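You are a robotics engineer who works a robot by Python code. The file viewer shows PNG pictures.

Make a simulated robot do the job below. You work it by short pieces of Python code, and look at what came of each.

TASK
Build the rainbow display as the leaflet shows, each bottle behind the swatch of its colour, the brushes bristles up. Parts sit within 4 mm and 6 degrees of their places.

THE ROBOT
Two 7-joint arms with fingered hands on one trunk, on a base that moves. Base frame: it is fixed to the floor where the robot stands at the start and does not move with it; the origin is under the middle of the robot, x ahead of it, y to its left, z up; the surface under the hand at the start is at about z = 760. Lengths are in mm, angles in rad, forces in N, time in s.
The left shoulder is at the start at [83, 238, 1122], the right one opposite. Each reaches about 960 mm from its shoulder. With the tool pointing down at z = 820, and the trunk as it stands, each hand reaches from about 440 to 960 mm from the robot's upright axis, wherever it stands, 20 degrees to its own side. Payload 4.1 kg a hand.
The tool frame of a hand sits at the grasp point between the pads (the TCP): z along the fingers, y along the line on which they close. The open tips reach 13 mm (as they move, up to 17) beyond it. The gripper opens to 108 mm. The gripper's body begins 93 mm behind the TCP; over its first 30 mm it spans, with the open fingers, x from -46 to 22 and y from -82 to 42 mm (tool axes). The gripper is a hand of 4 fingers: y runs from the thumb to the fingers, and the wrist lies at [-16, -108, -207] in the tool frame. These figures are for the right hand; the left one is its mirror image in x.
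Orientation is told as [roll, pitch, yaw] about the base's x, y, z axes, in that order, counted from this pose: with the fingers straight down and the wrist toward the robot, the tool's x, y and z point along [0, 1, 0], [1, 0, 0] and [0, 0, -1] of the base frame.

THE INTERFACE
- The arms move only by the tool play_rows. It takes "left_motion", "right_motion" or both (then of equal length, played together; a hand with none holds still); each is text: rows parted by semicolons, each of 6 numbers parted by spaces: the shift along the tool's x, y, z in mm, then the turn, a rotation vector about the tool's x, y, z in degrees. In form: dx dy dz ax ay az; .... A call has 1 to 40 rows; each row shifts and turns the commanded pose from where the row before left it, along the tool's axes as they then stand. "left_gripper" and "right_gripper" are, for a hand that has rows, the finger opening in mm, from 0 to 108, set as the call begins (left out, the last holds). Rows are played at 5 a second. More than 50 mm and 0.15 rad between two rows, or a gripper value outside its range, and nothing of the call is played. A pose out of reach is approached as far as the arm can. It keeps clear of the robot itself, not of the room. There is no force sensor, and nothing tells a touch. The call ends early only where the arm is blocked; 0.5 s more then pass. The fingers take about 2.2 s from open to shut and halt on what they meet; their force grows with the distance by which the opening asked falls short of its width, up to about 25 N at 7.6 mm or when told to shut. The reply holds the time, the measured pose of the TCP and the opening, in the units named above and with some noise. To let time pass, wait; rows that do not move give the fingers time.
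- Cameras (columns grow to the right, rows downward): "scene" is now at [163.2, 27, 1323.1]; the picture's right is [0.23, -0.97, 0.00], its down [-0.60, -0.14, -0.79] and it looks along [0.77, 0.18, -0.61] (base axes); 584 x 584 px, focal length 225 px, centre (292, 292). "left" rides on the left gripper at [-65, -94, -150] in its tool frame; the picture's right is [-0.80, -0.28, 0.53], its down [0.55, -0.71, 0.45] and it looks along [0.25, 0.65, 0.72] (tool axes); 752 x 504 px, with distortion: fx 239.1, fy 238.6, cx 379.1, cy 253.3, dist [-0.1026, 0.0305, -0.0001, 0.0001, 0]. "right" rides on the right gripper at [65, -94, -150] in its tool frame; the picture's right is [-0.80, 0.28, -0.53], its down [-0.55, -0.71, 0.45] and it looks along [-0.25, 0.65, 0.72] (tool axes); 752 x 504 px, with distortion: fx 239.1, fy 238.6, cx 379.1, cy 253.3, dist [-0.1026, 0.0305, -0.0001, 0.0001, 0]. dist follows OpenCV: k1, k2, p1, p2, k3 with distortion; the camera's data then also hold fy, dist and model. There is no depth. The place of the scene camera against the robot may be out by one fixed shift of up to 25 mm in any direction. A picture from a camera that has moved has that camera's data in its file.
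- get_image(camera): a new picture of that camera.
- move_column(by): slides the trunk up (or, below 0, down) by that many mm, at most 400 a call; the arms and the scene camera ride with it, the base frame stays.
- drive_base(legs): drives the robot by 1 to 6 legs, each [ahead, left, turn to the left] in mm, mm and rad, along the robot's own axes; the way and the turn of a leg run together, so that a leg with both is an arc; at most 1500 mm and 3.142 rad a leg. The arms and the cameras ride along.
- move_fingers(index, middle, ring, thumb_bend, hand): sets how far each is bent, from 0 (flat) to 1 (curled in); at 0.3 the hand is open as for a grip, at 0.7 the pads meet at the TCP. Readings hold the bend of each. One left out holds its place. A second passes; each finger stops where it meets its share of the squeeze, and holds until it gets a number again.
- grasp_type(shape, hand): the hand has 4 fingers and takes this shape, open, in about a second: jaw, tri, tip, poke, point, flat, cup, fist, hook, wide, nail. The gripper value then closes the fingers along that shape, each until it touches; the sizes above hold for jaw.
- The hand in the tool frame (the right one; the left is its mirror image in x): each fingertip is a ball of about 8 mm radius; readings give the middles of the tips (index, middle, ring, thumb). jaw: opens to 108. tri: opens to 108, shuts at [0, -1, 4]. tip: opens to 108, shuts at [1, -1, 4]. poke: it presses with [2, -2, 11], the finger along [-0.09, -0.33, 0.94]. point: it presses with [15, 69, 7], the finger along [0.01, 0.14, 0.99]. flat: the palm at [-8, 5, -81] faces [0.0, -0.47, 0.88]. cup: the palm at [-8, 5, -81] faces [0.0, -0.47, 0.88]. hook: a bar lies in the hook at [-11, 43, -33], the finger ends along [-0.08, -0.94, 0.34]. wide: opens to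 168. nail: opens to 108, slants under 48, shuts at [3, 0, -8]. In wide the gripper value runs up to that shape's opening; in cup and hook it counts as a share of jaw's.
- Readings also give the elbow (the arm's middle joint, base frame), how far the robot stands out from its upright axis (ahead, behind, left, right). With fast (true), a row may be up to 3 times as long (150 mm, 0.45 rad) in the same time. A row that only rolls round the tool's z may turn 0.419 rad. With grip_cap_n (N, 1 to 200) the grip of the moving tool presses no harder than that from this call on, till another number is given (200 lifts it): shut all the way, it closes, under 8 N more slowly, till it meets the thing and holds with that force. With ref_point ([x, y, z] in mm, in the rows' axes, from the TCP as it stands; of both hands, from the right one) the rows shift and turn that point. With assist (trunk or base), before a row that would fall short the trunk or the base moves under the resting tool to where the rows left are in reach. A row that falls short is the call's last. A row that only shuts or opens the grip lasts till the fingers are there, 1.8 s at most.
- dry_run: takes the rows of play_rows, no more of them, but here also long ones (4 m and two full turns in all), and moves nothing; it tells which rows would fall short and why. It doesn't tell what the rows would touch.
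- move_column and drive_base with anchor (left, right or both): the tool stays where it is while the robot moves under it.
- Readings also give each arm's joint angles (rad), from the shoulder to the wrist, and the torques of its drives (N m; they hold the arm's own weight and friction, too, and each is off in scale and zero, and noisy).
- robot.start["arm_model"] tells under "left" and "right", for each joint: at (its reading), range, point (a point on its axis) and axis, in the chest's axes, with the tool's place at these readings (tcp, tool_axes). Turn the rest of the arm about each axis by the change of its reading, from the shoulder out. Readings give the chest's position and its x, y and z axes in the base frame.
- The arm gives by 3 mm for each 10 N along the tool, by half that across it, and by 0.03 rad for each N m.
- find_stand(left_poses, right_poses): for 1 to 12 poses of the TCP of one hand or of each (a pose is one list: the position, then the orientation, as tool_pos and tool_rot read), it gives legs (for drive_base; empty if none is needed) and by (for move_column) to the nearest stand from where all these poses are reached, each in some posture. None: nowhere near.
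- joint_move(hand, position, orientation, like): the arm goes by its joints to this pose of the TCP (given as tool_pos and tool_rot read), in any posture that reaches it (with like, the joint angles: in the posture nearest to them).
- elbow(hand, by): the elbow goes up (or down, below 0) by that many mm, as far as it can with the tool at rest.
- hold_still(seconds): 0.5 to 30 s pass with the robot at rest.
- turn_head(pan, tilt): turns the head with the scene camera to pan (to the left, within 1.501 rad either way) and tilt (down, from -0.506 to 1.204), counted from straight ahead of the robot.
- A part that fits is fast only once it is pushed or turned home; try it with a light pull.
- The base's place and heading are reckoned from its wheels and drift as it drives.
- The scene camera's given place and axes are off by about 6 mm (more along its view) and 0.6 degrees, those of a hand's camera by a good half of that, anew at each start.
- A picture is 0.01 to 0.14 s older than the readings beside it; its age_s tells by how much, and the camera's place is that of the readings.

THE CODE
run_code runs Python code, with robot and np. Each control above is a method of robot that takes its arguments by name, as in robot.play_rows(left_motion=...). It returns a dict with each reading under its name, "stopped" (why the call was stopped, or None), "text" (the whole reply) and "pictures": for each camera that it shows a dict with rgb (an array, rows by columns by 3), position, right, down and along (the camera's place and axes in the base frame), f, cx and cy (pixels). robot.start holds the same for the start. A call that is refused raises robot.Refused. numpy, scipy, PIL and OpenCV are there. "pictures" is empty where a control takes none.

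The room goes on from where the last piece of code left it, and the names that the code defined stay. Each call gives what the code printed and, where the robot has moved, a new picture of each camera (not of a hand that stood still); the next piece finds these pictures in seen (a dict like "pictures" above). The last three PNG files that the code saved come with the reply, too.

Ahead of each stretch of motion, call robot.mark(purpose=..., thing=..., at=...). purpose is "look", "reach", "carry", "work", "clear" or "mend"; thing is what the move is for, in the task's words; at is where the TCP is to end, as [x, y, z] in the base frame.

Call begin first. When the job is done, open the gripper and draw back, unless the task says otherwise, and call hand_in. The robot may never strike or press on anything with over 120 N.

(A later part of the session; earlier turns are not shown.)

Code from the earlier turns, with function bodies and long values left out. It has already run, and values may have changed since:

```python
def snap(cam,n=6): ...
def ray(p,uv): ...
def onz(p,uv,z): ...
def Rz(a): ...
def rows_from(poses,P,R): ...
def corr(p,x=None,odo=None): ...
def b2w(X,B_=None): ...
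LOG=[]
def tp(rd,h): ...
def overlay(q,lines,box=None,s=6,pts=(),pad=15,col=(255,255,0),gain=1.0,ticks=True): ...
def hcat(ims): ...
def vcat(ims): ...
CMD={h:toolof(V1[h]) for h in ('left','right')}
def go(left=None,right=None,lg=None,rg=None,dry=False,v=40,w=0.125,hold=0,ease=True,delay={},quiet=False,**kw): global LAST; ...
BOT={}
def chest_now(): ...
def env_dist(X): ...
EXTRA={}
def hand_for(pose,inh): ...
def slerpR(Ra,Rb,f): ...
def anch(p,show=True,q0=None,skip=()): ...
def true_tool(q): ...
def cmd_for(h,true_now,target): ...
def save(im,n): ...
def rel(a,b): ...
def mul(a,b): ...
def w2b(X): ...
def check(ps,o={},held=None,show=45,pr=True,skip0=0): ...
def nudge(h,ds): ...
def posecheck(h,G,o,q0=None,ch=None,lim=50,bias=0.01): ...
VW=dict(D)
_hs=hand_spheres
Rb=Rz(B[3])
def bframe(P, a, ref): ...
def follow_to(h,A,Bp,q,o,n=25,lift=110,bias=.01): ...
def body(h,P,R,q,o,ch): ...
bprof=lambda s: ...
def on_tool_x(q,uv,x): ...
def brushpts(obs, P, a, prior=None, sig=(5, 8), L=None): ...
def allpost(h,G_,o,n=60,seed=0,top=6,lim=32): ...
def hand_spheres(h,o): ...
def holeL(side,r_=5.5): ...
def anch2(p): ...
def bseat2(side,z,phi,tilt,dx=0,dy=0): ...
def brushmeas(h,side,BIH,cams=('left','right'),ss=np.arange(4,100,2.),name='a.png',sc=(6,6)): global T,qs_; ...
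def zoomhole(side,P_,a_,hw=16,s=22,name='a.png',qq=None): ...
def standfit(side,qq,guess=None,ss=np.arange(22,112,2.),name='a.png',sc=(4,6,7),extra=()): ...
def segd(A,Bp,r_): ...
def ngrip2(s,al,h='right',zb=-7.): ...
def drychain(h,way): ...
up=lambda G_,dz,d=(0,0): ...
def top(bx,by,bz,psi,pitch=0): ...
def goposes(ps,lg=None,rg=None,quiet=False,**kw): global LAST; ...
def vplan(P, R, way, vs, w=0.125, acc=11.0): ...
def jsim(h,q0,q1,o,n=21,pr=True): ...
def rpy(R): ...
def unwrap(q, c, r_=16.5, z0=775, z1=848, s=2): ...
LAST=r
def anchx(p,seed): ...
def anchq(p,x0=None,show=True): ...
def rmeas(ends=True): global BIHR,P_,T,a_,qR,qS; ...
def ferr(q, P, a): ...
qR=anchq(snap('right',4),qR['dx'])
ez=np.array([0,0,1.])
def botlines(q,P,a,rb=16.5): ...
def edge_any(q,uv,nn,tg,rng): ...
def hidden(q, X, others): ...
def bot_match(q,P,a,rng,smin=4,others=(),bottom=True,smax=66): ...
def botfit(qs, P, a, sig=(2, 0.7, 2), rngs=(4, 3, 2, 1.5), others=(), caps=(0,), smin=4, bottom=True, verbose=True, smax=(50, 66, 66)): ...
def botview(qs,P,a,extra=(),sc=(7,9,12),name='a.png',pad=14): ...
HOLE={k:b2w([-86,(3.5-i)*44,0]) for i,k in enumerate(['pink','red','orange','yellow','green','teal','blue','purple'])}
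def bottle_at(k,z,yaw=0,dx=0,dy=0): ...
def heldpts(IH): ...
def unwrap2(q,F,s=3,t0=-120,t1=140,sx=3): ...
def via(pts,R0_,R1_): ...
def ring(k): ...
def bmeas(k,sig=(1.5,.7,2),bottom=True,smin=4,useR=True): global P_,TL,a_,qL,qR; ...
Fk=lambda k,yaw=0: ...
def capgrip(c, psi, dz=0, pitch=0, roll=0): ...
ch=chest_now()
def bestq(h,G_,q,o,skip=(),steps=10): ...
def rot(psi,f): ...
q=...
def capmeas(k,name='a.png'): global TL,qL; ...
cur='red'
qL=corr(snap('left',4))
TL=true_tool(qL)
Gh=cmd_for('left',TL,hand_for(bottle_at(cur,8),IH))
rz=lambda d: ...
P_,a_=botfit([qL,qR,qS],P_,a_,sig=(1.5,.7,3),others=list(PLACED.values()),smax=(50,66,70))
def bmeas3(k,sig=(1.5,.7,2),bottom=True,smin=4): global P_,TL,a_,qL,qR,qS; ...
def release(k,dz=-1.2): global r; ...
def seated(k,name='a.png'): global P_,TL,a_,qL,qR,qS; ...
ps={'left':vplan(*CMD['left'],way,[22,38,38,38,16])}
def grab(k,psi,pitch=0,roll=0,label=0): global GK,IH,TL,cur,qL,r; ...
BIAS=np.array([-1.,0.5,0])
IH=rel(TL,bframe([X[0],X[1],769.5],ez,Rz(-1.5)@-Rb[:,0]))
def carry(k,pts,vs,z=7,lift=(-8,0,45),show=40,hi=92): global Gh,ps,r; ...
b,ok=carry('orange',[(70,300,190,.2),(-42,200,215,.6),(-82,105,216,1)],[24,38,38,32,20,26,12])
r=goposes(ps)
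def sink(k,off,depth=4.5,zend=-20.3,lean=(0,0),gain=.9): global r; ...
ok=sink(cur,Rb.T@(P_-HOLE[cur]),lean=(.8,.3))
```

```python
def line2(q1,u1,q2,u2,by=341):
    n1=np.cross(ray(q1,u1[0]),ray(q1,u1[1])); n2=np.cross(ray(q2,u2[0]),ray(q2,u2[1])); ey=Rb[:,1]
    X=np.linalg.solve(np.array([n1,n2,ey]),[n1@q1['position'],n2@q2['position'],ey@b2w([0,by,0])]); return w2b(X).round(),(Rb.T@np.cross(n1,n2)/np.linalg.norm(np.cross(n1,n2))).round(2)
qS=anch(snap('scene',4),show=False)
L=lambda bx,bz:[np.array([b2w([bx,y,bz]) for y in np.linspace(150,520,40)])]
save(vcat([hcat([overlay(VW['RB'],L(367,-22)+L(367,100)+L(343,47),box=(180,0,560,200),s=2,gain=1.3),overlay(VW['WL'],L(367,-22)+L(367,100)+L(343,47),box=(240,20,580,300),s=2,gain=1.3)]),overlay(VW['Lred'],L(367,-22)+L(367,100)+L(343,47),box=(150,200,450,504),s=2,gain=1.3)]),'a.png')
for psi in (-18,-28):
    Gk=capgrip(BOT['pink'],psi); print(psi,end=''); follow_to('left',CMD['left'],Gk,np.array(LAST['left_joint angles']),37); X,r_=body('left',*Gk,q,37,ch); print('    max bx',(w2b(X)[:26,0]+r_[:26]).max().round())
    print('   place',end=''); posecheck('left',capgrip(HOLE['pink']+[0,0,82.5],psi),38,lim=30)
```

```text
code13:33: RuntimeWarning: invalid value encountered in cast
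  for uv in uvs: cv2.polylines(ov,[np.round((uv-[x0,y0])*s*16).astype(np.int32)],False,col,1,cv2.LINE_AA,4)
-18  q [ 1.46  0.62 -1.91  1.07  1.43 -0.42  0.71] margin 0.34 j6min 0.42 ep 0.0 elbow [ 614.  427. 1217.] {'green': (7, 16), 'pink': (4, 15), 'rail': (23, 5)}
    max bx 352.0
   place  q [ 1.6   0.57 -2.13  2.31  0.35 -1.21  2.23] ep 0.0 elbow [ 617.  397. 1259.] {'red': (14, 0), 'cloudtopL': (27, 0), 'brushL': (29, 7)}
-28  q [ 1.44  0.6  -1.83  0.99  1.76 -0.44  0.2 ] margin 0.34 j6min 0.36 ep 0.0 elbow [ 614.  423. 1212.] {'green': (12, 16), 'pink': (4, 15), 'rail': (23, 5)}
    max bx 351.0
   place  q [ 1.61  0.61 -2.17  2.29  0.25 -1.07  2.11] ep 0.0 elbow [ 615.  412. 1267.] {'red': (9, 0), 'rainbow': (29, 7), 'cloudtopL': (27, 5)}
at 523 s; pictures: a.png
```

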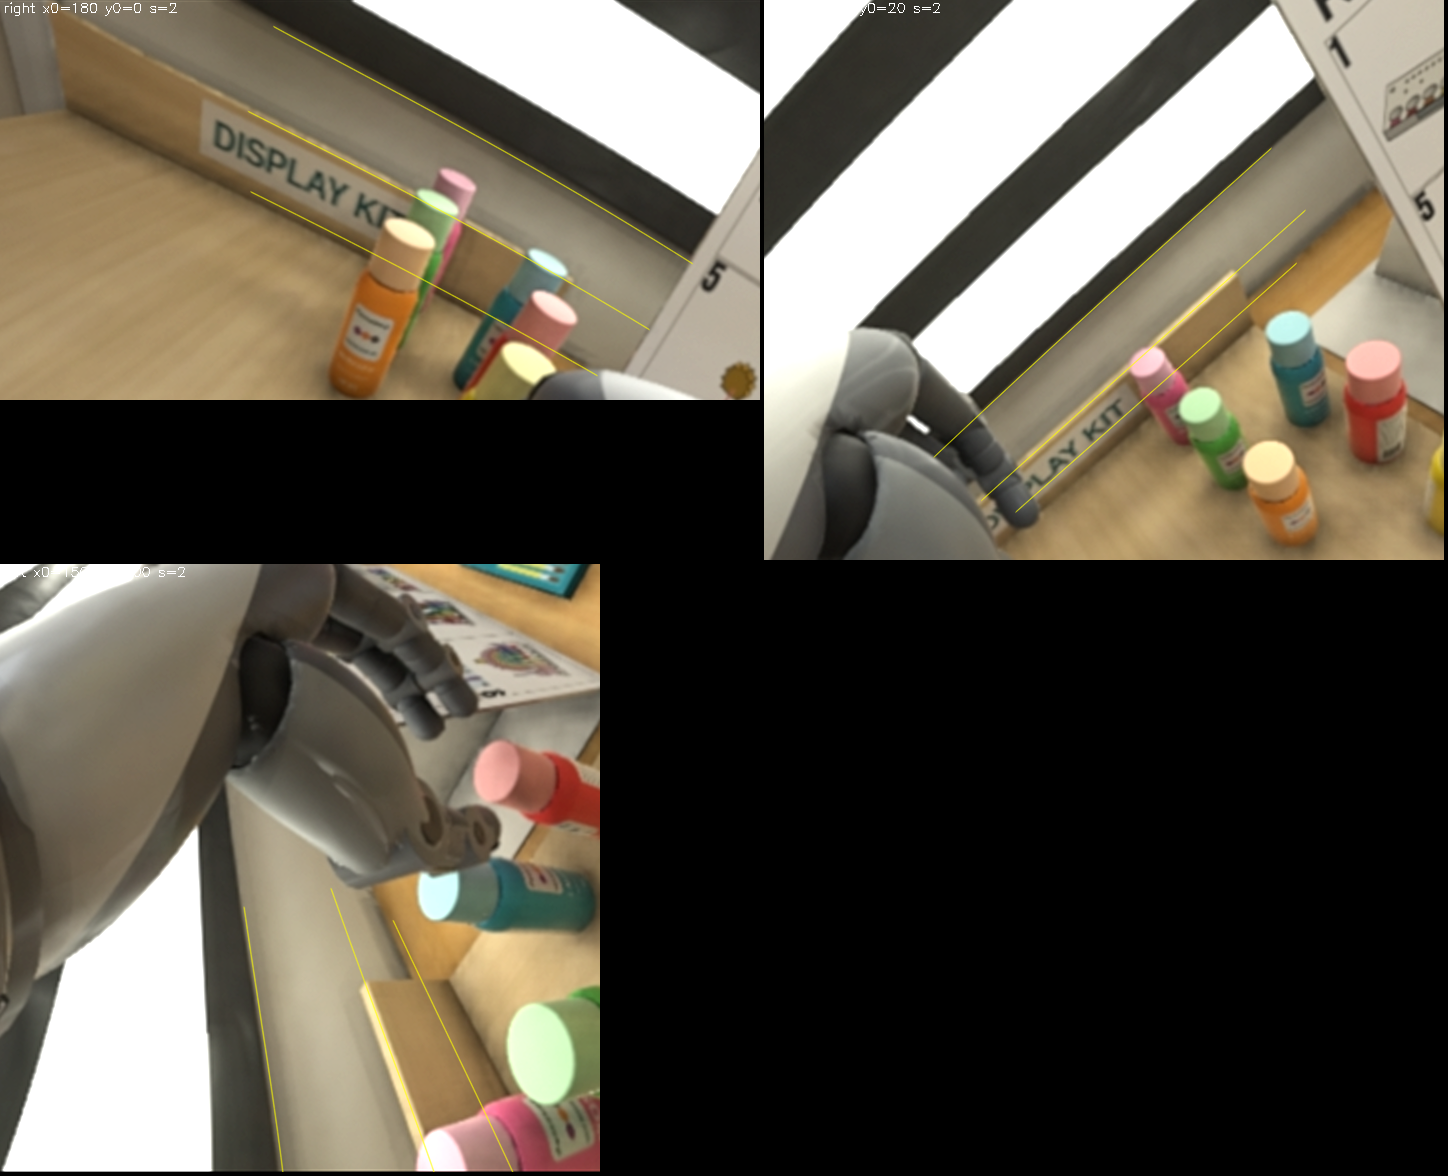

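```python
EXTRA['wall']=((366,-800,-100),(420,900,900))
nxt='pink'; GK=capgrip(BOT[nxt],-22)
way=[up(CMD['left'],45,(-1,0))]+via([(-55,165,192,.1),(70,285,200,.45),(215,338,175,.85)],CMD['left'][1],GK[1])+[up(GK,58,(-10,0)),up(GK,34)]
ps={'left':vplan(*CMD['left'],way,[22,38,40,40,34,14])}
b,_=check(ps,{'left':38},show=40,skip0=2); t=robot.dry_run(left_motion=rows_from(ps['left'],*CMD['left']))['text']; print(t[:60])
assert t.startswith('every') and min(v[0] for v in b.values())>=12
robot.mark(purpose='reach',thing='pink bottle',at=[float(x) for x in GK[0]])
r=goposes(ps,lg=36); c=capmeas('pink'); save(unwrap2(qL,bframe([c[0],c[1],769.5],ez,-Rb[:,0])),'b.png')
```

```text
21 clear: {'left-green': (28, 20, 15), 'left-pink': (19, 20, 15), 'left-red': (38, 2, 5), 'left-orange': (31, 2, 0), 'left-rainbow': (25, 3, 2), 'left-wall': (14, 20, 7)} {'left': (0.1, 'j', 4, 'row', 6)} {'left': [1.51, 0.65, -1.89, 1.11, 1.57, -0.44, 0.53]}
every row is in reach
left fingertips at the last pose, as n
left t 528.1 pos [299.1 341.  110.5] err [-0.45  0.13  1.1 ] rot err [-0.22 -1.12 -0.16] w 34.5 elbow [614.4, 429.4, 1260.6] q [ 1.59  0.64 -2.06  1.15  1.62 -0.33  0.61]
  cap [982.6 227.2 872.5] r 13.30 n [27] med 0.09 d [-0.8 -0.1 -0. ]
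pink [298.4 341.2  83.3] moved [-0.8 -0.2 -0. ]
at 528 s; pictures: scene, left, a.png, b.png
```

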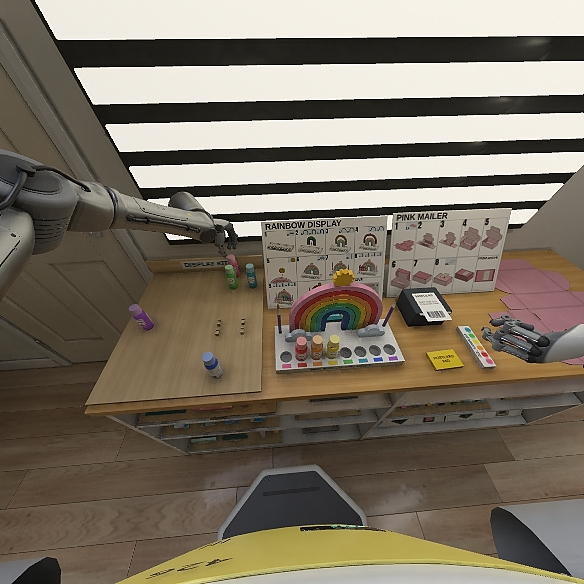

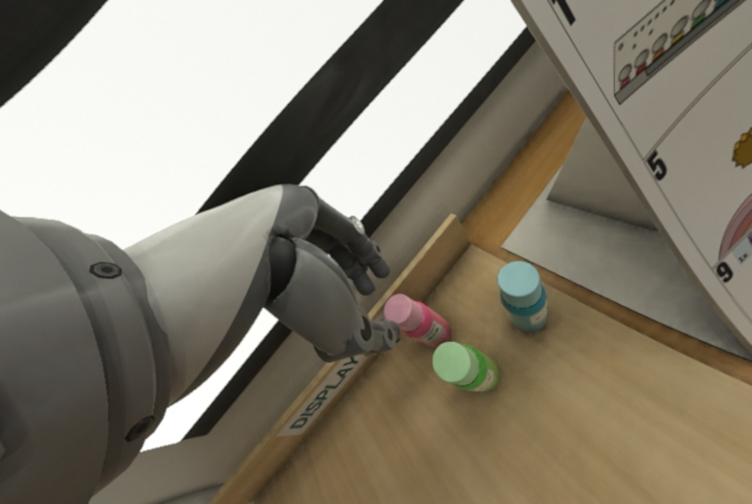

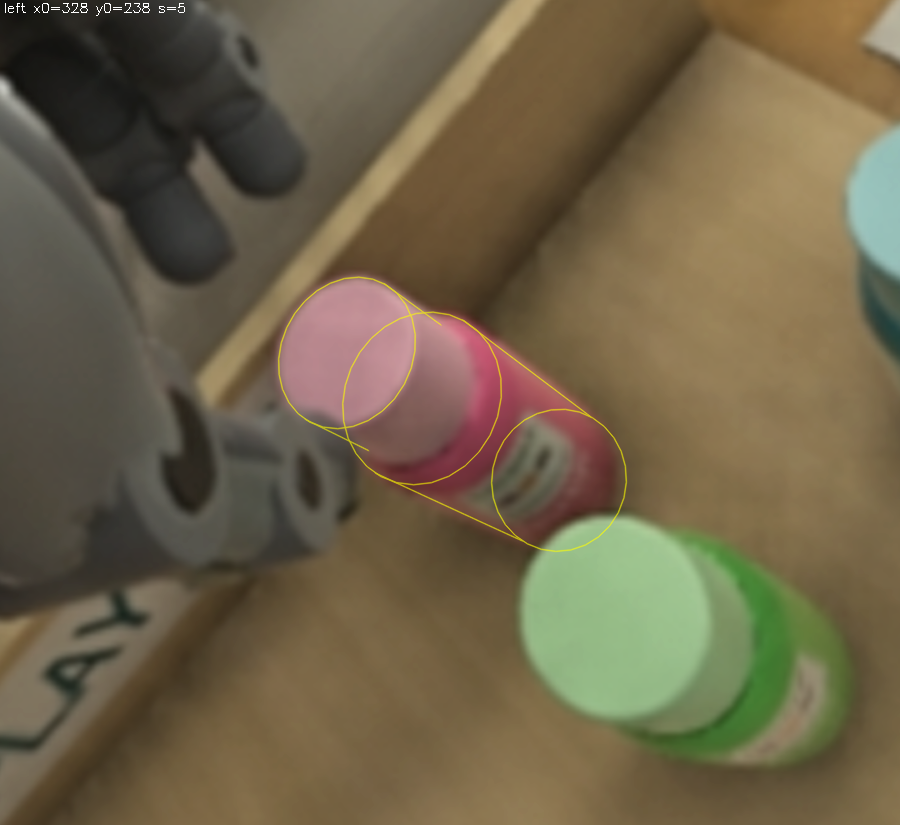

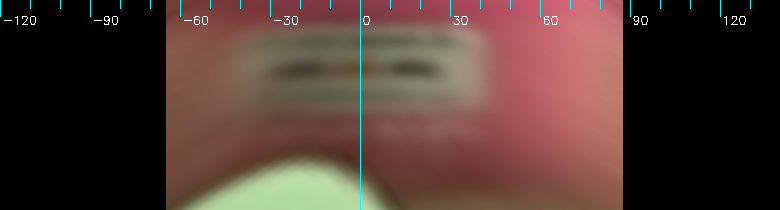

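```python
print(np.array(r['left_fingertips']).round(1).tolist(), r['left_joint torques'], r['left_bend'], r['text'][:120])
print([(x['t'],x['left_joint torques']) for x in LOG[-9:-5]])
qS=anch(snap('scene',6),show=False)
save(hcat([overlay(qL,L(367,100)+L(367,140),box=(290,160,440,310),s=5,gain=1.5),overlay(qS,L(367,100),box=(190,200,270,280),s=9,gain=1.4)]),'a.png')
X,r_=body('left',*TL,np.array(r['left_joint angles']),36,chest_now()); print((w2b(X)[:15,0]+r_[:15]).round())
```

```text
[[-8.8, 25.9, 3.6], [9.0, 18.8, 2.9], [26.9, -6.6, -58.8], [2.4, -25.5, 2.9]] [30.67, 9.24, 7.59, -9.75, -1.42, 1.71, 0.23] [0.57, 0.62, 0.95, 0.56] t: 528.1
left_tool_pos: [983.2, 226.9, 899.7]
left_tool_rot: [0.006, -0.019, -0.503]
left_width: 34.5
left_shape: tri
le
[(505.5, [19.67, 6.57, 8.38, 0.41, -0.88, -0.89, 0.0]), (509.5, [23.62, 7.8, 9.79, -0.93, -1.02, -0.05, 0.04]), (511.1, [24.11, 7.64, 9.13, -1.24, -0.95, -0.01, -0.01]), (513.2, [24.37, 7.33, 8.96, -1.37, -0.85, -0.01, 0.0])]
[326. 334. 343. 334. 328. 333. 342. 350. 341. 335. 311. 330. 345. 343. 342.]
at 528 s; pictures: a.png
```

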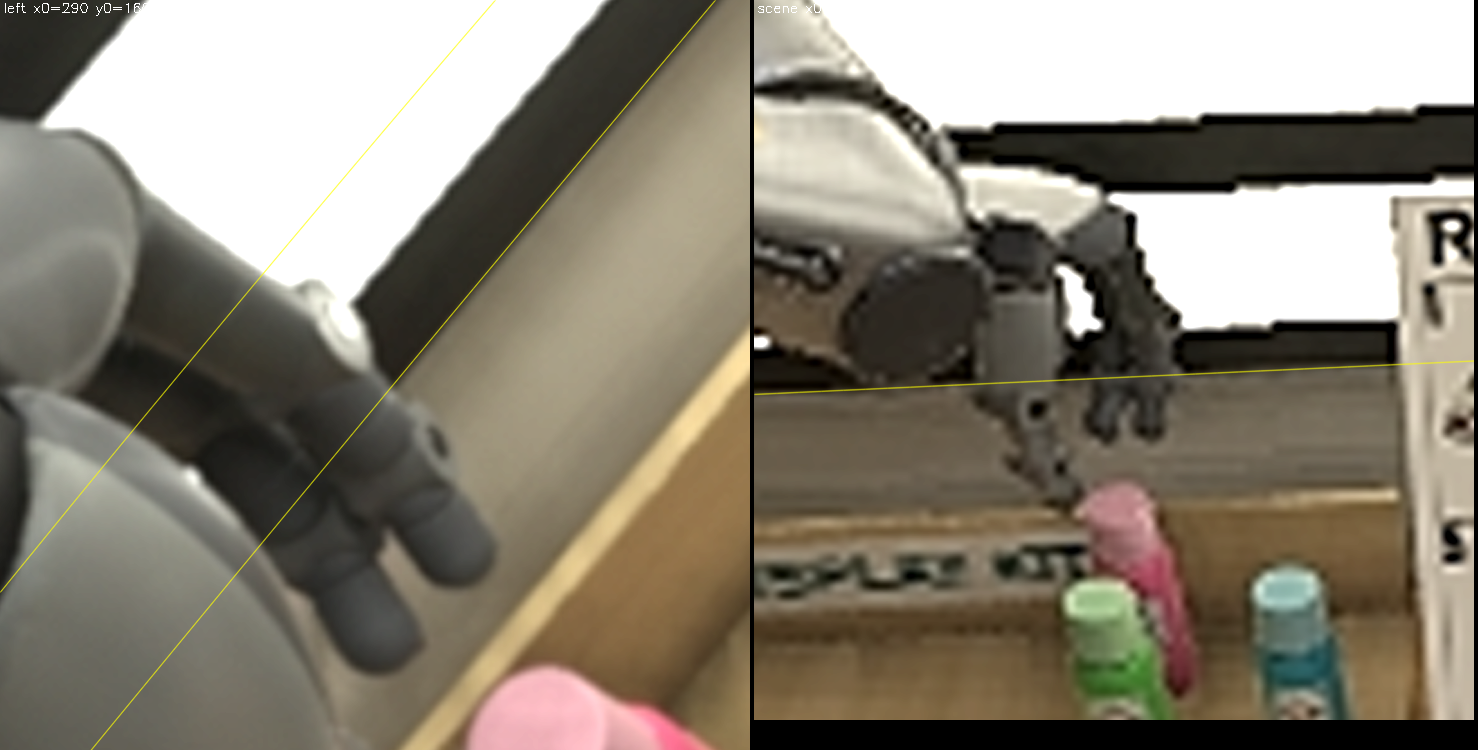

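```python
for nm,uv,x in [('PIP',(356.5,223.5),-18),('PIP outer',(361,219),-17),('PIP outer2',(353,216),-17),('DIP',(377,248),-16.5),('DIP outer',(380,245),-16),('MCP outer',(317,200),-20),('MCP top',(304,186),-20)]: print(nm,on_tool_x(qL,uv,x).round(1))
# the right hand, seen by the head camera, and the left by the right camera give the ring finger's place
print(np.array(r['left_fingertips']).round(1))
qq=VW['LB']; 
save(overlay(qL,[np.array([TL[0]+TL[1]@[-18,y,z] for z in (-110,10)]) for y in (30,40,50,60,70)]+[np.array([TL[0]+TL[1]@[-18,y,z] for y in (20,70)]) for z in (0,-20,-40,-60,-80,-100)],box=(280,170,410,300),s=7,gain=1.5),'a.png')
```

```text
PIP [-18.   43.4 -36.7]
PIP outer [-17.   63.7 -21.4]
PIP outer2 [-17.   54.5 -36. ]
DIP [-16.5  36.2  -9.1]
DIP outer [-16.   48.7   3.1]
MCP outer [-20.   21.7 -84.6]
MCP top [-20.   25.1 -94.2]
[[ -8.8  25.9   3.6]
 [  9.   18.8   2.9]
 [ 26.9  -6.6 -58.8]
 [  2.4 -25.5   2.9]]
at 528 s; pictures: a.png
```

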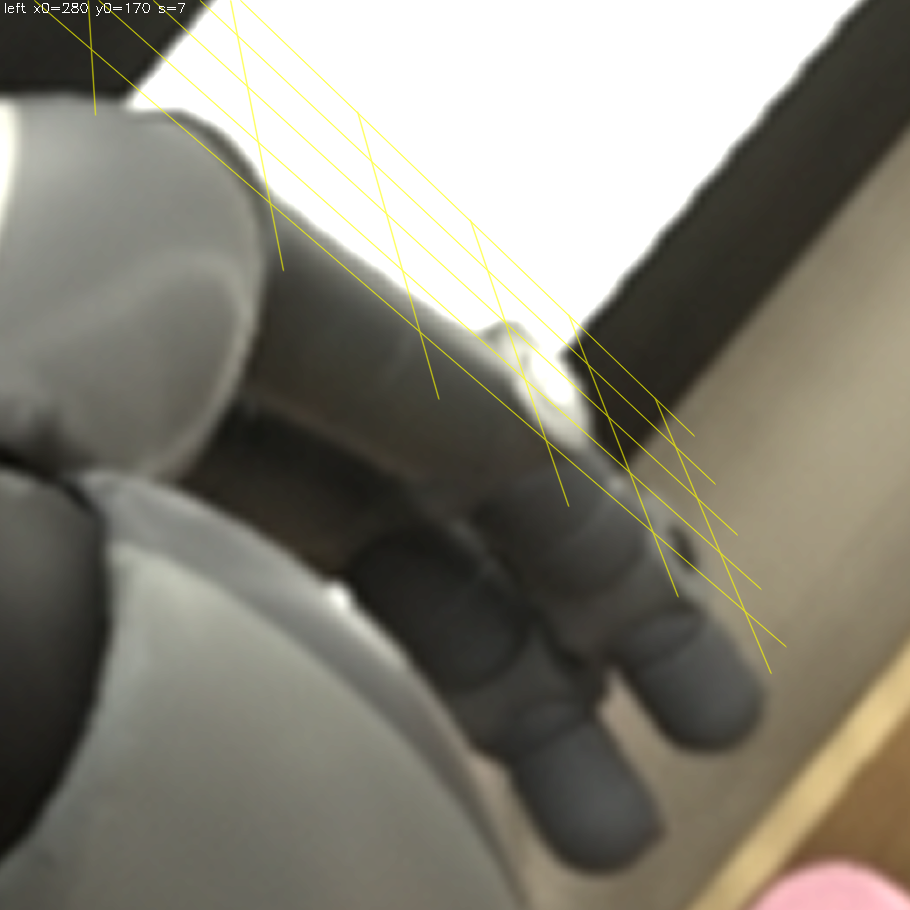

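```python
_hs0=_hs
def _hs(h,o):
    s=_hs0(h,o); s[2,1:3]=(o*.36+33,-36); s[7,1:3]=(o*.36+36,-36); s[3,1]+=4; s[8,1]+=6; s[1,1]+=3; s[6,1]+=4; s[4,1]+=3; s[9,1]+=4; return s
X,r_=body('left',*TL,np.array(r['left_joint angles']),36,chest_now()); mx=(w2b(X)[:26,0]+r_[:26]).max(); print(mx)
EXTRA['wall']=((mx-6,-800,-100),(420,900,900))
BOT['pink']=c; ch=chest_now(); qn=np.array(r['left_joint angles'])
for psi in (-22,-35,-48):
  for pit,rol in [(-8,8),(-12,12),(-8,16),(-16,8),(-16,16),(-5,22)]:
    q1,m1,c1=bestq('left',capgrip(c,psi,2,pit,rol),qn,35,skip=('pink',))
    q2,m2,c2=bestq('left',capgrip(HOLE['pink']+[0,0,82.5],psi,2,pit,rol),np.array([1.6,.57,-2.1,2.3,.35,-1.2,2.2]),36)
    print(psi,pit,rol,'pick %.2f'%m1,c1,'| place %.2f'%m2,None if q2 is None else q2[3].round(2),c2)
```

```text
358.3545134054352
-22 -8 8 pick 1.04 {'green': 5, 'wall': 2} | place 0.21 2.31 {'red': 11}
-22 -12 12 pick 1.08 {'green': 3, 'wall': 6} | place 0.22 2.29 {'red': 11}
-22 -8 16 pick 1.05 {'green': 3, 'wall': 4} | place 0.23 2.28 {'red': 11}
-22 -16 8 pick 1.09 {'green': 3, 'wall': 8} | place 0.22 2.3 {'red': 11}
-22 -16 16 pick 1.06 {'green': 2, 'wall': 10} | place 0.22 2.29 {'red': 11}
-22 -5 22 pick 0.98 {'green': 3, 'wall': 3} | place 0.24 2.27 {'red': 9}
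-35 -8 8 pick 0.99 {'green': 12, 'wall': 5} | place 0.22 2.3 {'red': 5}
-35 -12 12 pick 1.04 {'green': 10, 'wall': 10} | place 0.20 2.31 {'red': 5}
-35 -8 16 pick 0.99 {'green': 9, 'wall': 9} | place 0.21 2.31 {'red': 5}
-35 -16 8 pick 1.06 {'green': 11, 'wall': 11} | place 0.21 2.3 {'red': 5}
-35 -16 16 pick 1.12 {'green': 7, 'wall': 14} | place 0.22 2.3 {'red': 5}
-35 -5 22 pick 0.97 {'green': 8, 'wall': 9} | place 0.22 2.29 {'red': 2}
-48 -8 8 pick 1.01 {'green': 20, 'wall': 11} | place 0.25 2.26 {'red': 0}
-48 -12 12 pick 0.64 {'green': 18, 'wall': 16} | place 0.24 2.28 {'red': 0}
-48 -8 16 pick 0.86 {'green': 17, 'wall': 15} | place 0.22 2.29 {'red': 0}
-48 -16 8 pick 0.38 {'green': 19, 'wall': 16} | place 0.26 2.25 {'red': 0}
-48 -16 16 pick 0.91 {'green': 14, 'wall': 20} | place 0.23 2.28 {'red': 0}
-48 -5 22 pick 0.88 {'green': 16, 'wall': 17} | place 0.21 2.3 {'red': -2}
at 528 s; pictures: none, as the robot has not moved
```

```python
PSI,PIT,ROL=-39,-9,16
GK=capgrip(c,PSI,0,PIT,ROL); W=up(GK,30,(-2,0))
way=[(CMD['left'][0]+Rb@[-9,0,0],slerpR(CMD['left'][1],GK[1],.25)),W]
ps={'left':vplan(*CMD['left'],way,[12,14],w=.09)}; check(ps,{'left':35},show=25,skip0=1)
robot.mark(purpose='mend',thing='pink bottle',at=[float(x) for x in W[0]])
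r=goposes(ps); print(np.array(r['left_fingertips']).round(1).tolist(), r['left_joint torques'])
c=capmeas('pink')
```

```text
15 clear: {'left-green': (23, 7, 15), 'left-pink': (12, 14, 15), 'left-wall': (0, 1, 7)} {'left': (0.48, 'j', 3, 'row', 3)} {'left': [1.4, 0.75, -1.85, 1.26, 0.76, -0.29, 0.85]}
left t 531.4 pos [296.9 340.6 104.8] err [ 1.36  0.19 -0.38] rot err [-0.13  0.13  0.53] w 38.0 elbow [605.1, 485.6, 1221.1] q [ 1.42  0.76 -1.89  1.29  0.69 -0.3   0.95]
[[-8.8, 25.9, 3.6], [8.5, 25.8, 5.0], [26.9, -6.6, -58.8], [1.8, -27.1, 2.7]] [26.53, 8.86, 9.03, -2.55, -0.55, 0.37, 0.05]
  cap [982.5 227.4 872.4] r 13.30 n [29] med 0.09 d [-0.   0.2 -0.1]
pink [298.4 341.4  83.2] moved [-0.   0.2 -0.1]
at 531 s; pictures: scene, left, a.png
```

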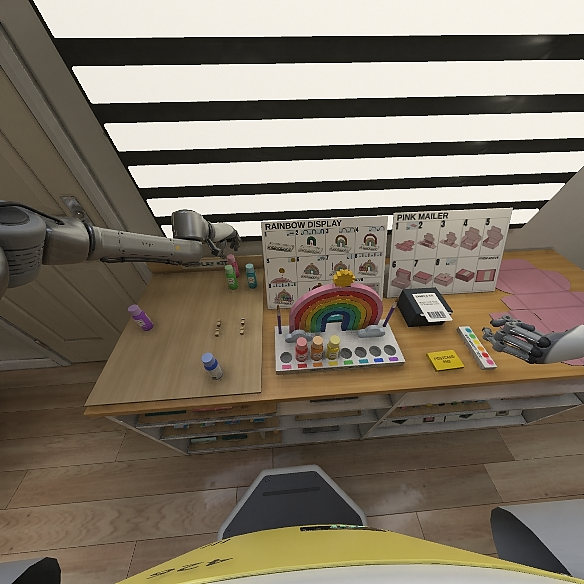

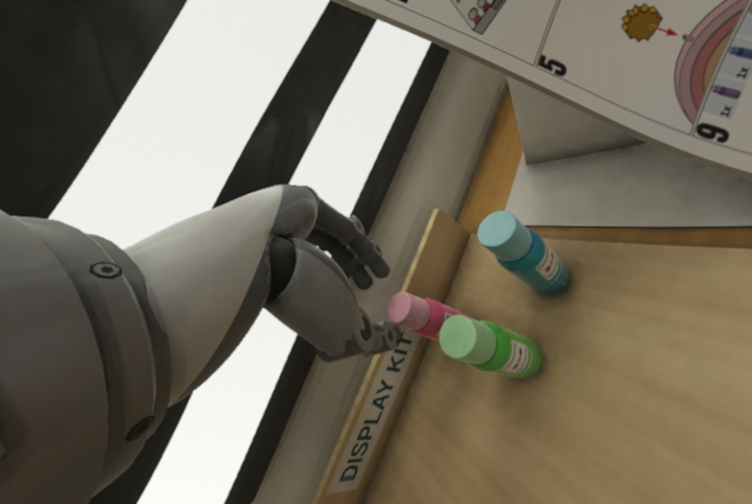

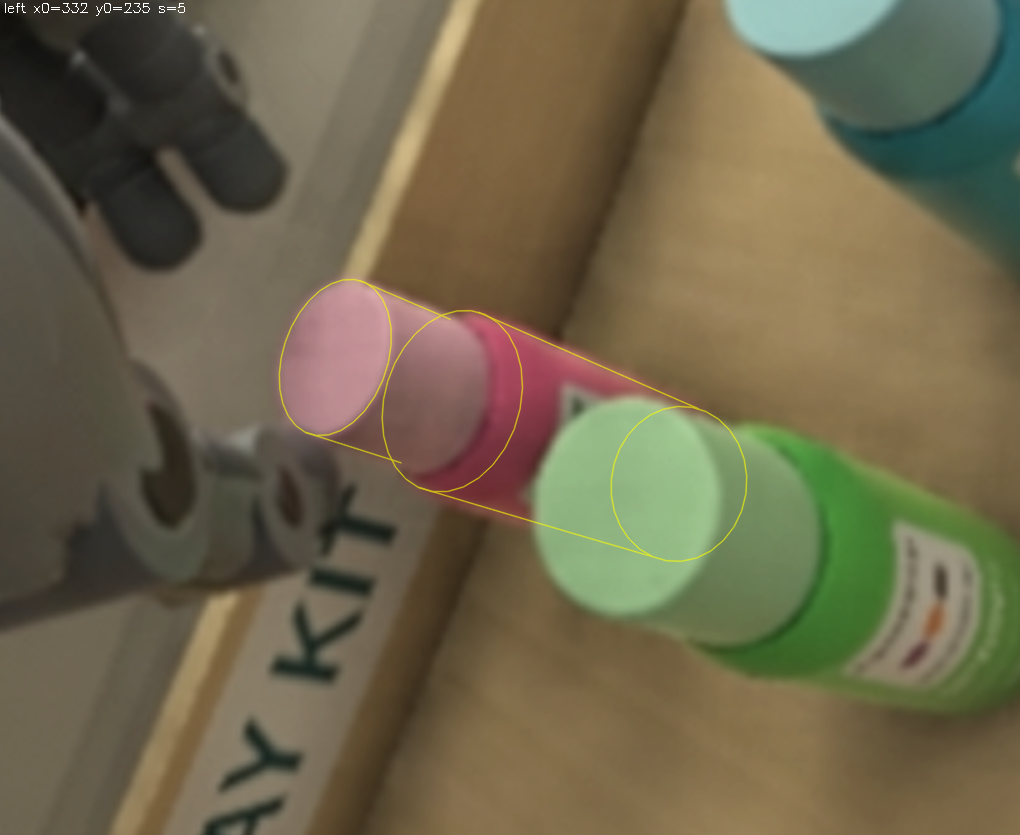

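```python
cur='pink'; BOT[cur]=c; GK=capgrip(c,PSI,0,PIT,ROL); WL=cmd_for('left',TL,GK); posecheck('left',WL,36,lim=20)
tq=np.array(r['left_joint torques']); tips0=np.array(r['left_fingertips'])
robot.mark(purpose='reach',thing='pink bottle',at=[float(x) for x in GK[0]])
r=go(left=[up(WL,19),WL],v=8); dt=np.array(r['left_joint torques'])-tq; dp=np.array(r['left_fingertips'])-tips0; print(dt.round(1),dp.round(1).tolist())
qL=corr(snap('left',3)); TL=true_tool(qL); d=(BOT[cur]-[0,0,11.5]-TL[0])@TL[1]; print('cap in hand',d.round(1))
assert np.abs(d-[.3,-.5,3.6]).max()<3.2 and np.abs(dp).max()<2.5 and np.abs(dt[:4]).max()<3
r=go(left=[],lg=0,hold=4,quiet=True); print(np.array(r['left_fingertips']).round(1).tolist(),'z',tp(r,'left')[0][2])
qL=corr(snap('left',4)); TL=true_tool(qL); BOT.pop(cur)
X=TL[0]+TL[1]@np.array([.3,-.5,3.6]); IH=rel(TL,bframe([X[0],X[1],769.5],ez,Rz(-1+3)@-Rb[:,0]))
save(overlay(qL,botlines(qL,np.array([X[0],X[1],769.5]),ez),s=6,pad=30,gain=1.2),'a.png')
```

```text
q [ 1.36  0.72 -1.87  1.21  0.65 -0.26  0.94] ep 0.0 elbow [ 602.  477. 1191.] {'green': (11, 17), 'pink': (3, 15), 'wall': (12, 7)}
left t 533.0 pos [982.4 227.3 863.2] err [ 1.54  0.95 -0.21] rot err [0.21 0.22 0.39] w 38.0 elbow [603.2, 482.1, 1192.7] q [ 1.36  0.72 -1.86  1.22  0.65 -0.27  0.94]
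[ 0.6 -0.2 -0.8 -0.2  0.1 -0.1  0. ] [[0.0, 0.0, 0.0], [0.0, 0.0, 0.0], [0.0, 0.0, 0.0], [0.0, 0.0, 0.0]]
cap in hand [ 0.8 -0.5  2.8]
[[-8.8, 15.6, 5.4], [10.4, 16.9, 4.2], [27.0, -6.1, -70.5], [1.3, -20.5, 3.0]] z 863.6
at 535 s; pictures: scene, left, a.png
```

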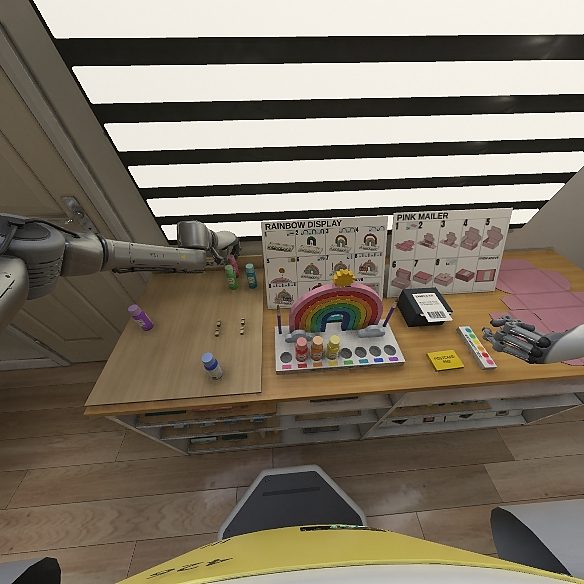

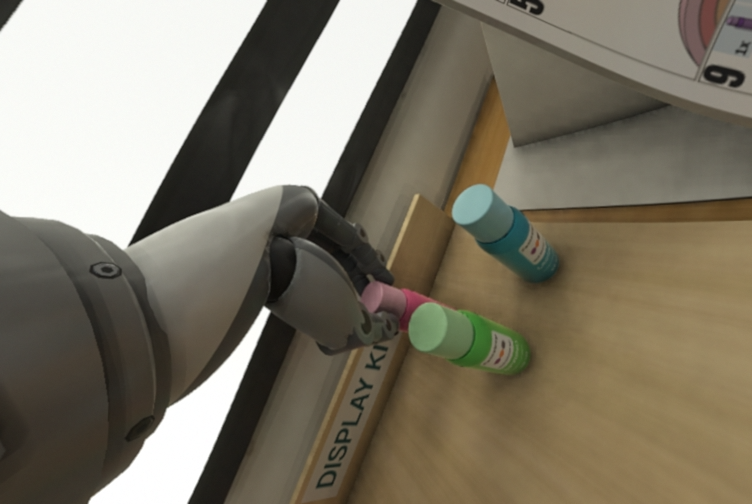

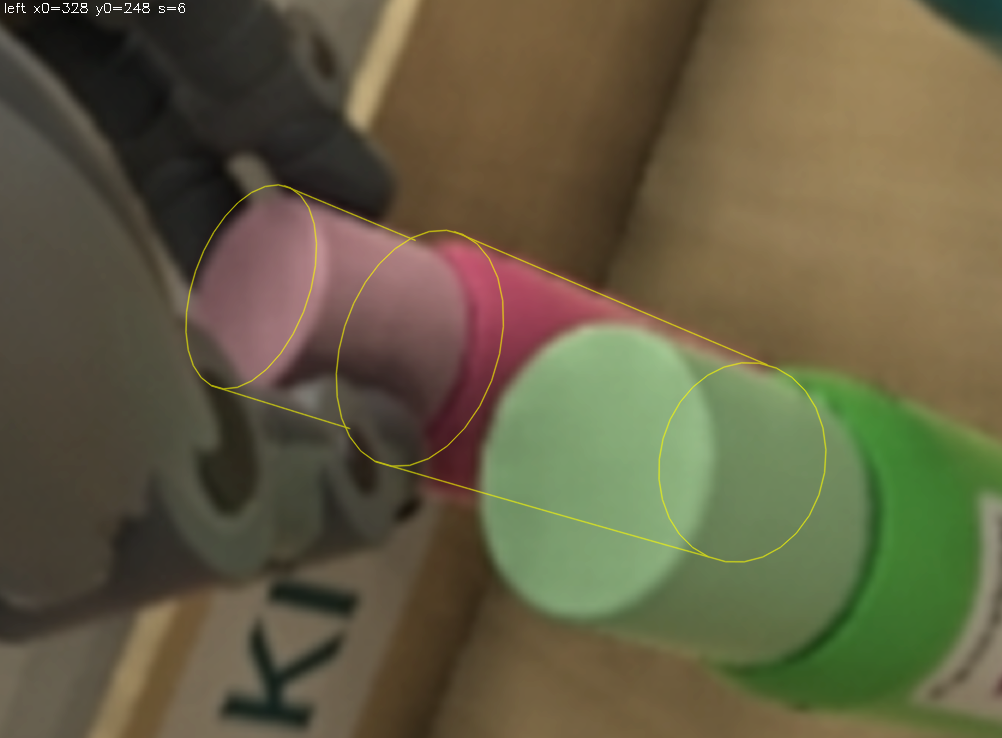

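```python
IH=rel(TL,bframe([X[0],X[1],769.5],ez,Rz(-3.5)@-Rb[:,0]))
def carry(k,pts,vs,z=7,lift=(-8,0,45),show=40,hi=92,hioff=(0,1)):
    global r,ps,Gh
    Gh=cmd_for('left',TL,hand_for(bottle_at(k,z),IH)); Gh=(Gh[0]+Rb@BIAS,Gh[1])
    way=[up(CMD['left'],lift[2],lift[:2])]+[(b2w(p[:3]),Rz(p[4] if len(p)>4 else 0)@slerpR(CMD['left'][1],Gh[1],p[3])) for p in pts]+[up(Gh,hi,hioff)]+([up(Gh,25)] if hi>50 else [])+[Gh]
    ps={'left':vplan(*CMD['left'],way,vs)}
    b,mm=check(ps,{'left':24},heldpts(IH),show=show,skip0=1); t=robot.dry_run(left_motion=rows_from(ps['left'],*CMD['left']))['text']; print(t[:90].split('\n')[0])
    return b,t.startswith('every')
BIAS=np.array([-.5,1.3,0])
b,ok=carry('pink',[(265,398,135,.1),(160,370,160,.3,6),(40,262,170,.7,14),(-50,192,160,.9,10)],[18,30,38,38,36,26,11],lift=(-4,10,30),hi=24,hioff=(2,6))
```

```text
22 clear: {'left-green': (23, 1, 16), 'left-red': (14, 21, 0), 'left-brushL': (25, 14, 0), 'left-wall': (18, 1, 7), 'held-green': (17, 5, 2), 'held-red': (12, 21, 2), 'held-table': (22, 1, 7), 'held-base': (7, 21, 7), 'held-rail': (31, 1, 4), 'held-cloudL': (30, 18, 4), 'held-cloudtopL': (35, 17, 3), 'held-brushL': (28, 14, 2)} {'left': (0.07, 'j', 4, 'row', 16)} {'left': [1.25, 0.59, -1.84, 2.37, 0.13, -1.57, 1.56]}
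every row is in reach
at 535 s; pictures: scene
```

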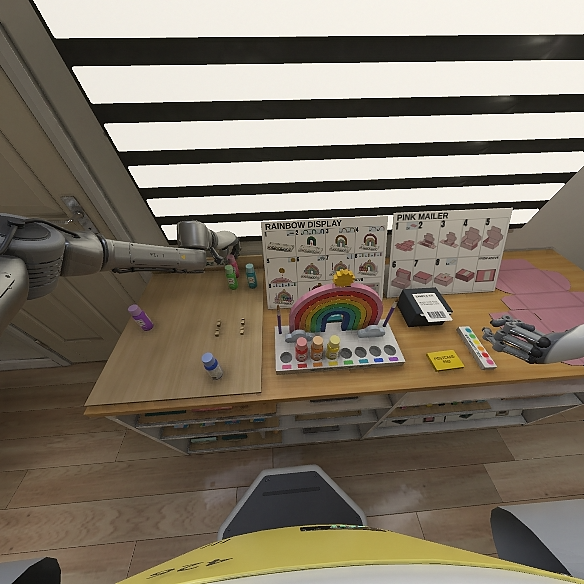

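```python
b,ok=carry('pink',[(270,405,138,.1),(165,380,162,.3,6),(40,266,172,.7,14),(-52,194,162,.9,10)],[18,30,38,38,36,26,11],lift=(-4,10,30),hi=24,hioff=(2,6))
assert ok and min(v[0] for k,v in b.items() if k!='held-base')>=9
robot.mark(purpose='carry',thing='pink bottle',at=[float(x) for x in hand_for(bottle_at(cur,-20),IH)[0]])
r=goposes(ps); print(np.array(r['left_fingertips']).round(1).tolist()); qL['dx']=None; bmeas3(cur,sig=(1.5,.7,4)); botview([qL,qR],P_,a_,extra=ring(cur),name='b.png')
```

```text
22 clear: {'left-green': (23, 1, 16), 'left-red': (14, 21, 0), 'left-brushL': (28, 15, 0), 'left-wall': (18, 1, 7), 'held-green': (25, 5, 2), 'held-red': (12, 21, 2), 'held-table': (23, 1, 7), 'held-base': (7, 21, 7), 'held-rail': (31, 1, 4), 'held-cloudL': (30, 18, 4), 'held-cloudtopL': (36, 17, 3), 'held-brushL': (32, 15, 3)} {'left': (0.06, 'j', 4, 'row', 16)} {'left': [1.25, 0.59, -1.84, 2.37, 0.13, -1.57, 1.57]}
every row is in reach
left t 540.0 pos [-85.9 153.4 101.2] err [ 1.83 -0.93  0.29] rot err [-0.05  0.3   0.12] w 19.2 elbow [605.9, 436.0, 1160.1] q [ 1.33  0.58 -1.9   2.37  0.15 -1.55  1.64]
[[-8.7, 15.1, 3.8], [9.8, 14.7, 3.8], [28.1, -4.1, -70.3], [1.3, -20.5, 3.0]]
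left ['s1', 's2', 's4', 'b5', 's5', 'b6', 's6', 'b7', 's7'] rms 0.05 shift [-0.1 -0.1  0.5] [ 1.3 -4.6 -0.9]
  carried [ 0.2 -0.6  7.6]
  n [69, 27] med 0.14 bottom [-81.7 154.6   7.4] axis [-0.067, 0.001, 0.998] dr -0.11 d [ 1.7 -1.1 -0.4]
  off [4.3 0.6 7.4]
at 540 s; pictures: scene, left, a.png, b.png
```

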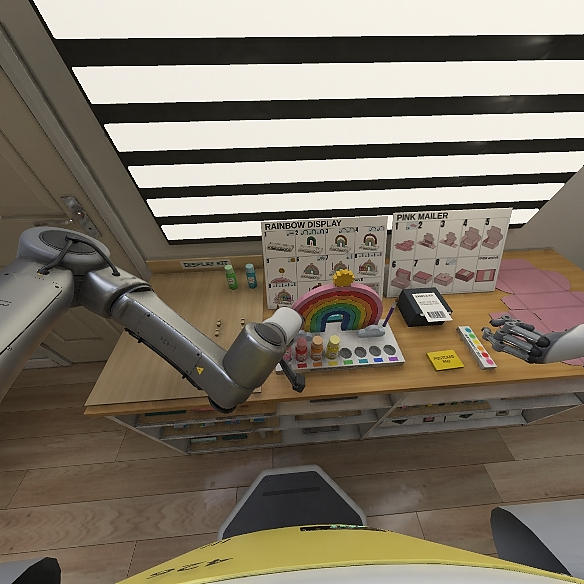

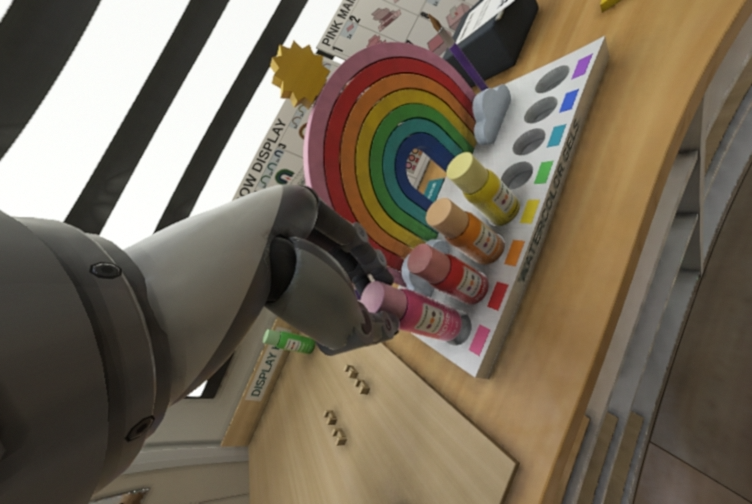

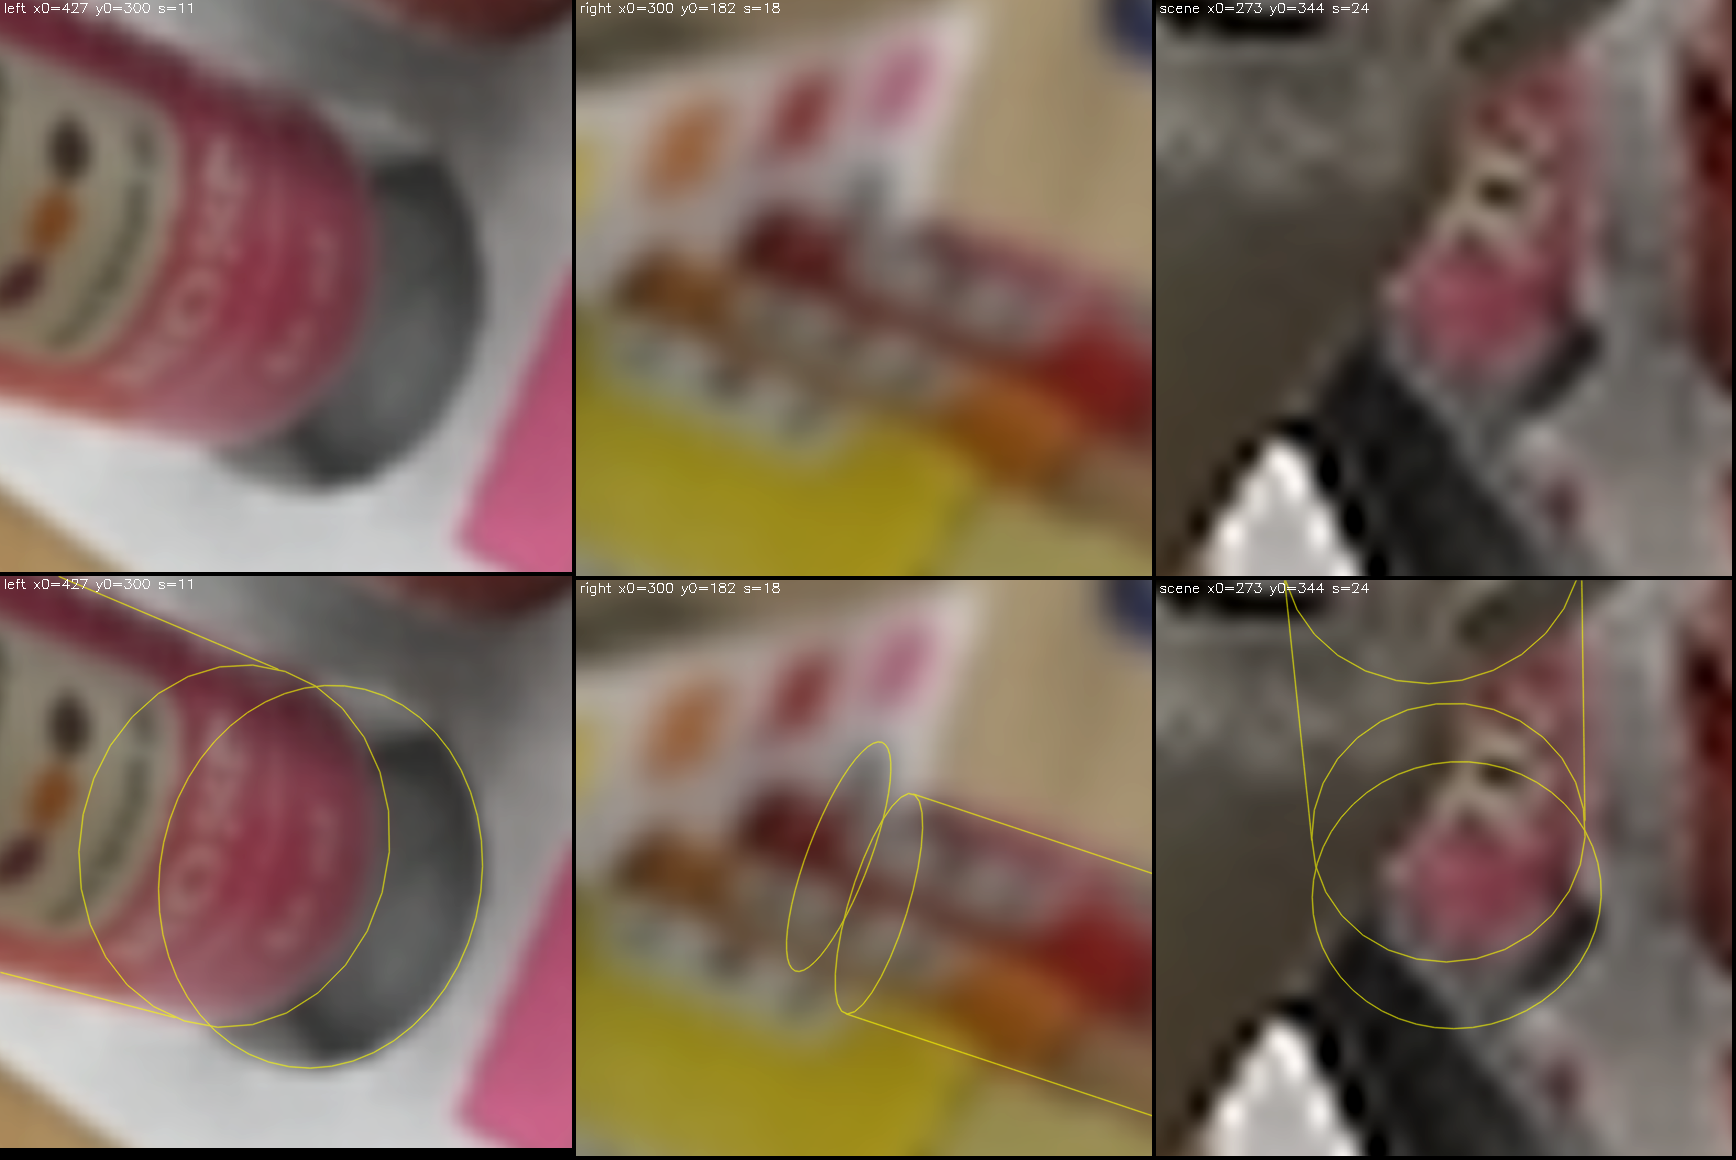

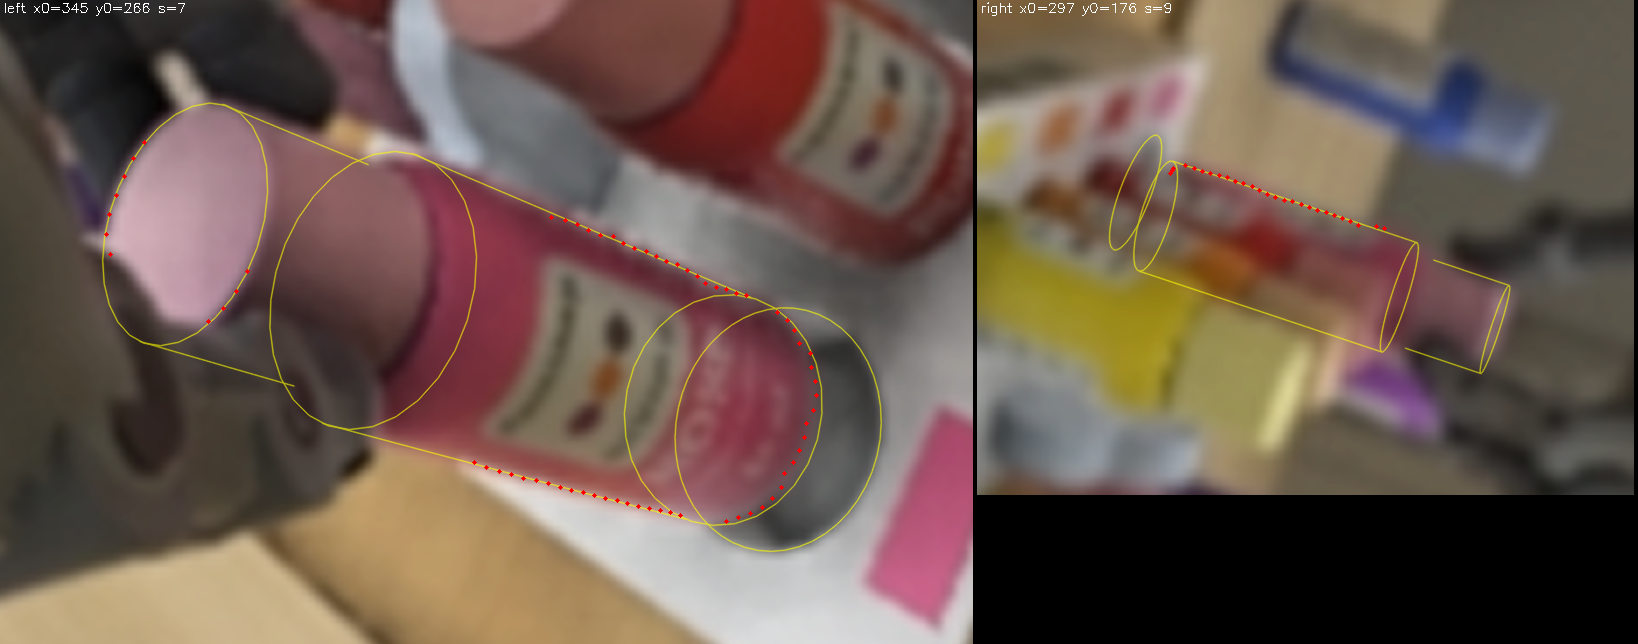

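```python
IH=rel(TL,bframe(P_,a_,mul(TL,IH)[1][:,0]))
W=cmd_for('left',TL,hand_for(bottle_at(cur,3),IH)); posecheck('left',up(W,-23),34,lim=20)
r=go(left=[W],v=4,w=.03); bmeas3(cur,sig=(1,.7,1.5))
save(unwrap2(qL,bframe(P_,a_,-Rb[:,0])),'b.png')
```

```text
q [ 1.29  0.59 -1.91  2.31  0.16 -1.45  1.63] ep 0.0 elbow [ 603.  439. 1150.] {'red': (3, 1)}
left t 541.5 pos [580.3  84.3 886.1] err [ 1.1  -0.98  0.27] rot err [ 0.07 -0.34 -0.09] w 19.1 elbow [608.7, 438.9, 1166.1] q [ 1.33  0.6  -1.87  2.36  0.22 -1.49  1.63]
left ['s1', 's2', 's4', 'b5', 's5', 'b6', 's6', 'b7', 's7'] rms 0.04 shift [-1.1 -1.1 -0.1] [ 1.7 -3.1  0.7]
  carried [0.9 0.1 3.4]
  n [74, 27] med 0.18 bottom [-84.9 153.5   3.4] axis [-0.011, 0.003, 1.0] dr -0.06 d [-0.   0.2  0. ]
  off [ 1.1 -0.5  3.4]
at 542 s; pictures: scene, left, a.png, b.png
```

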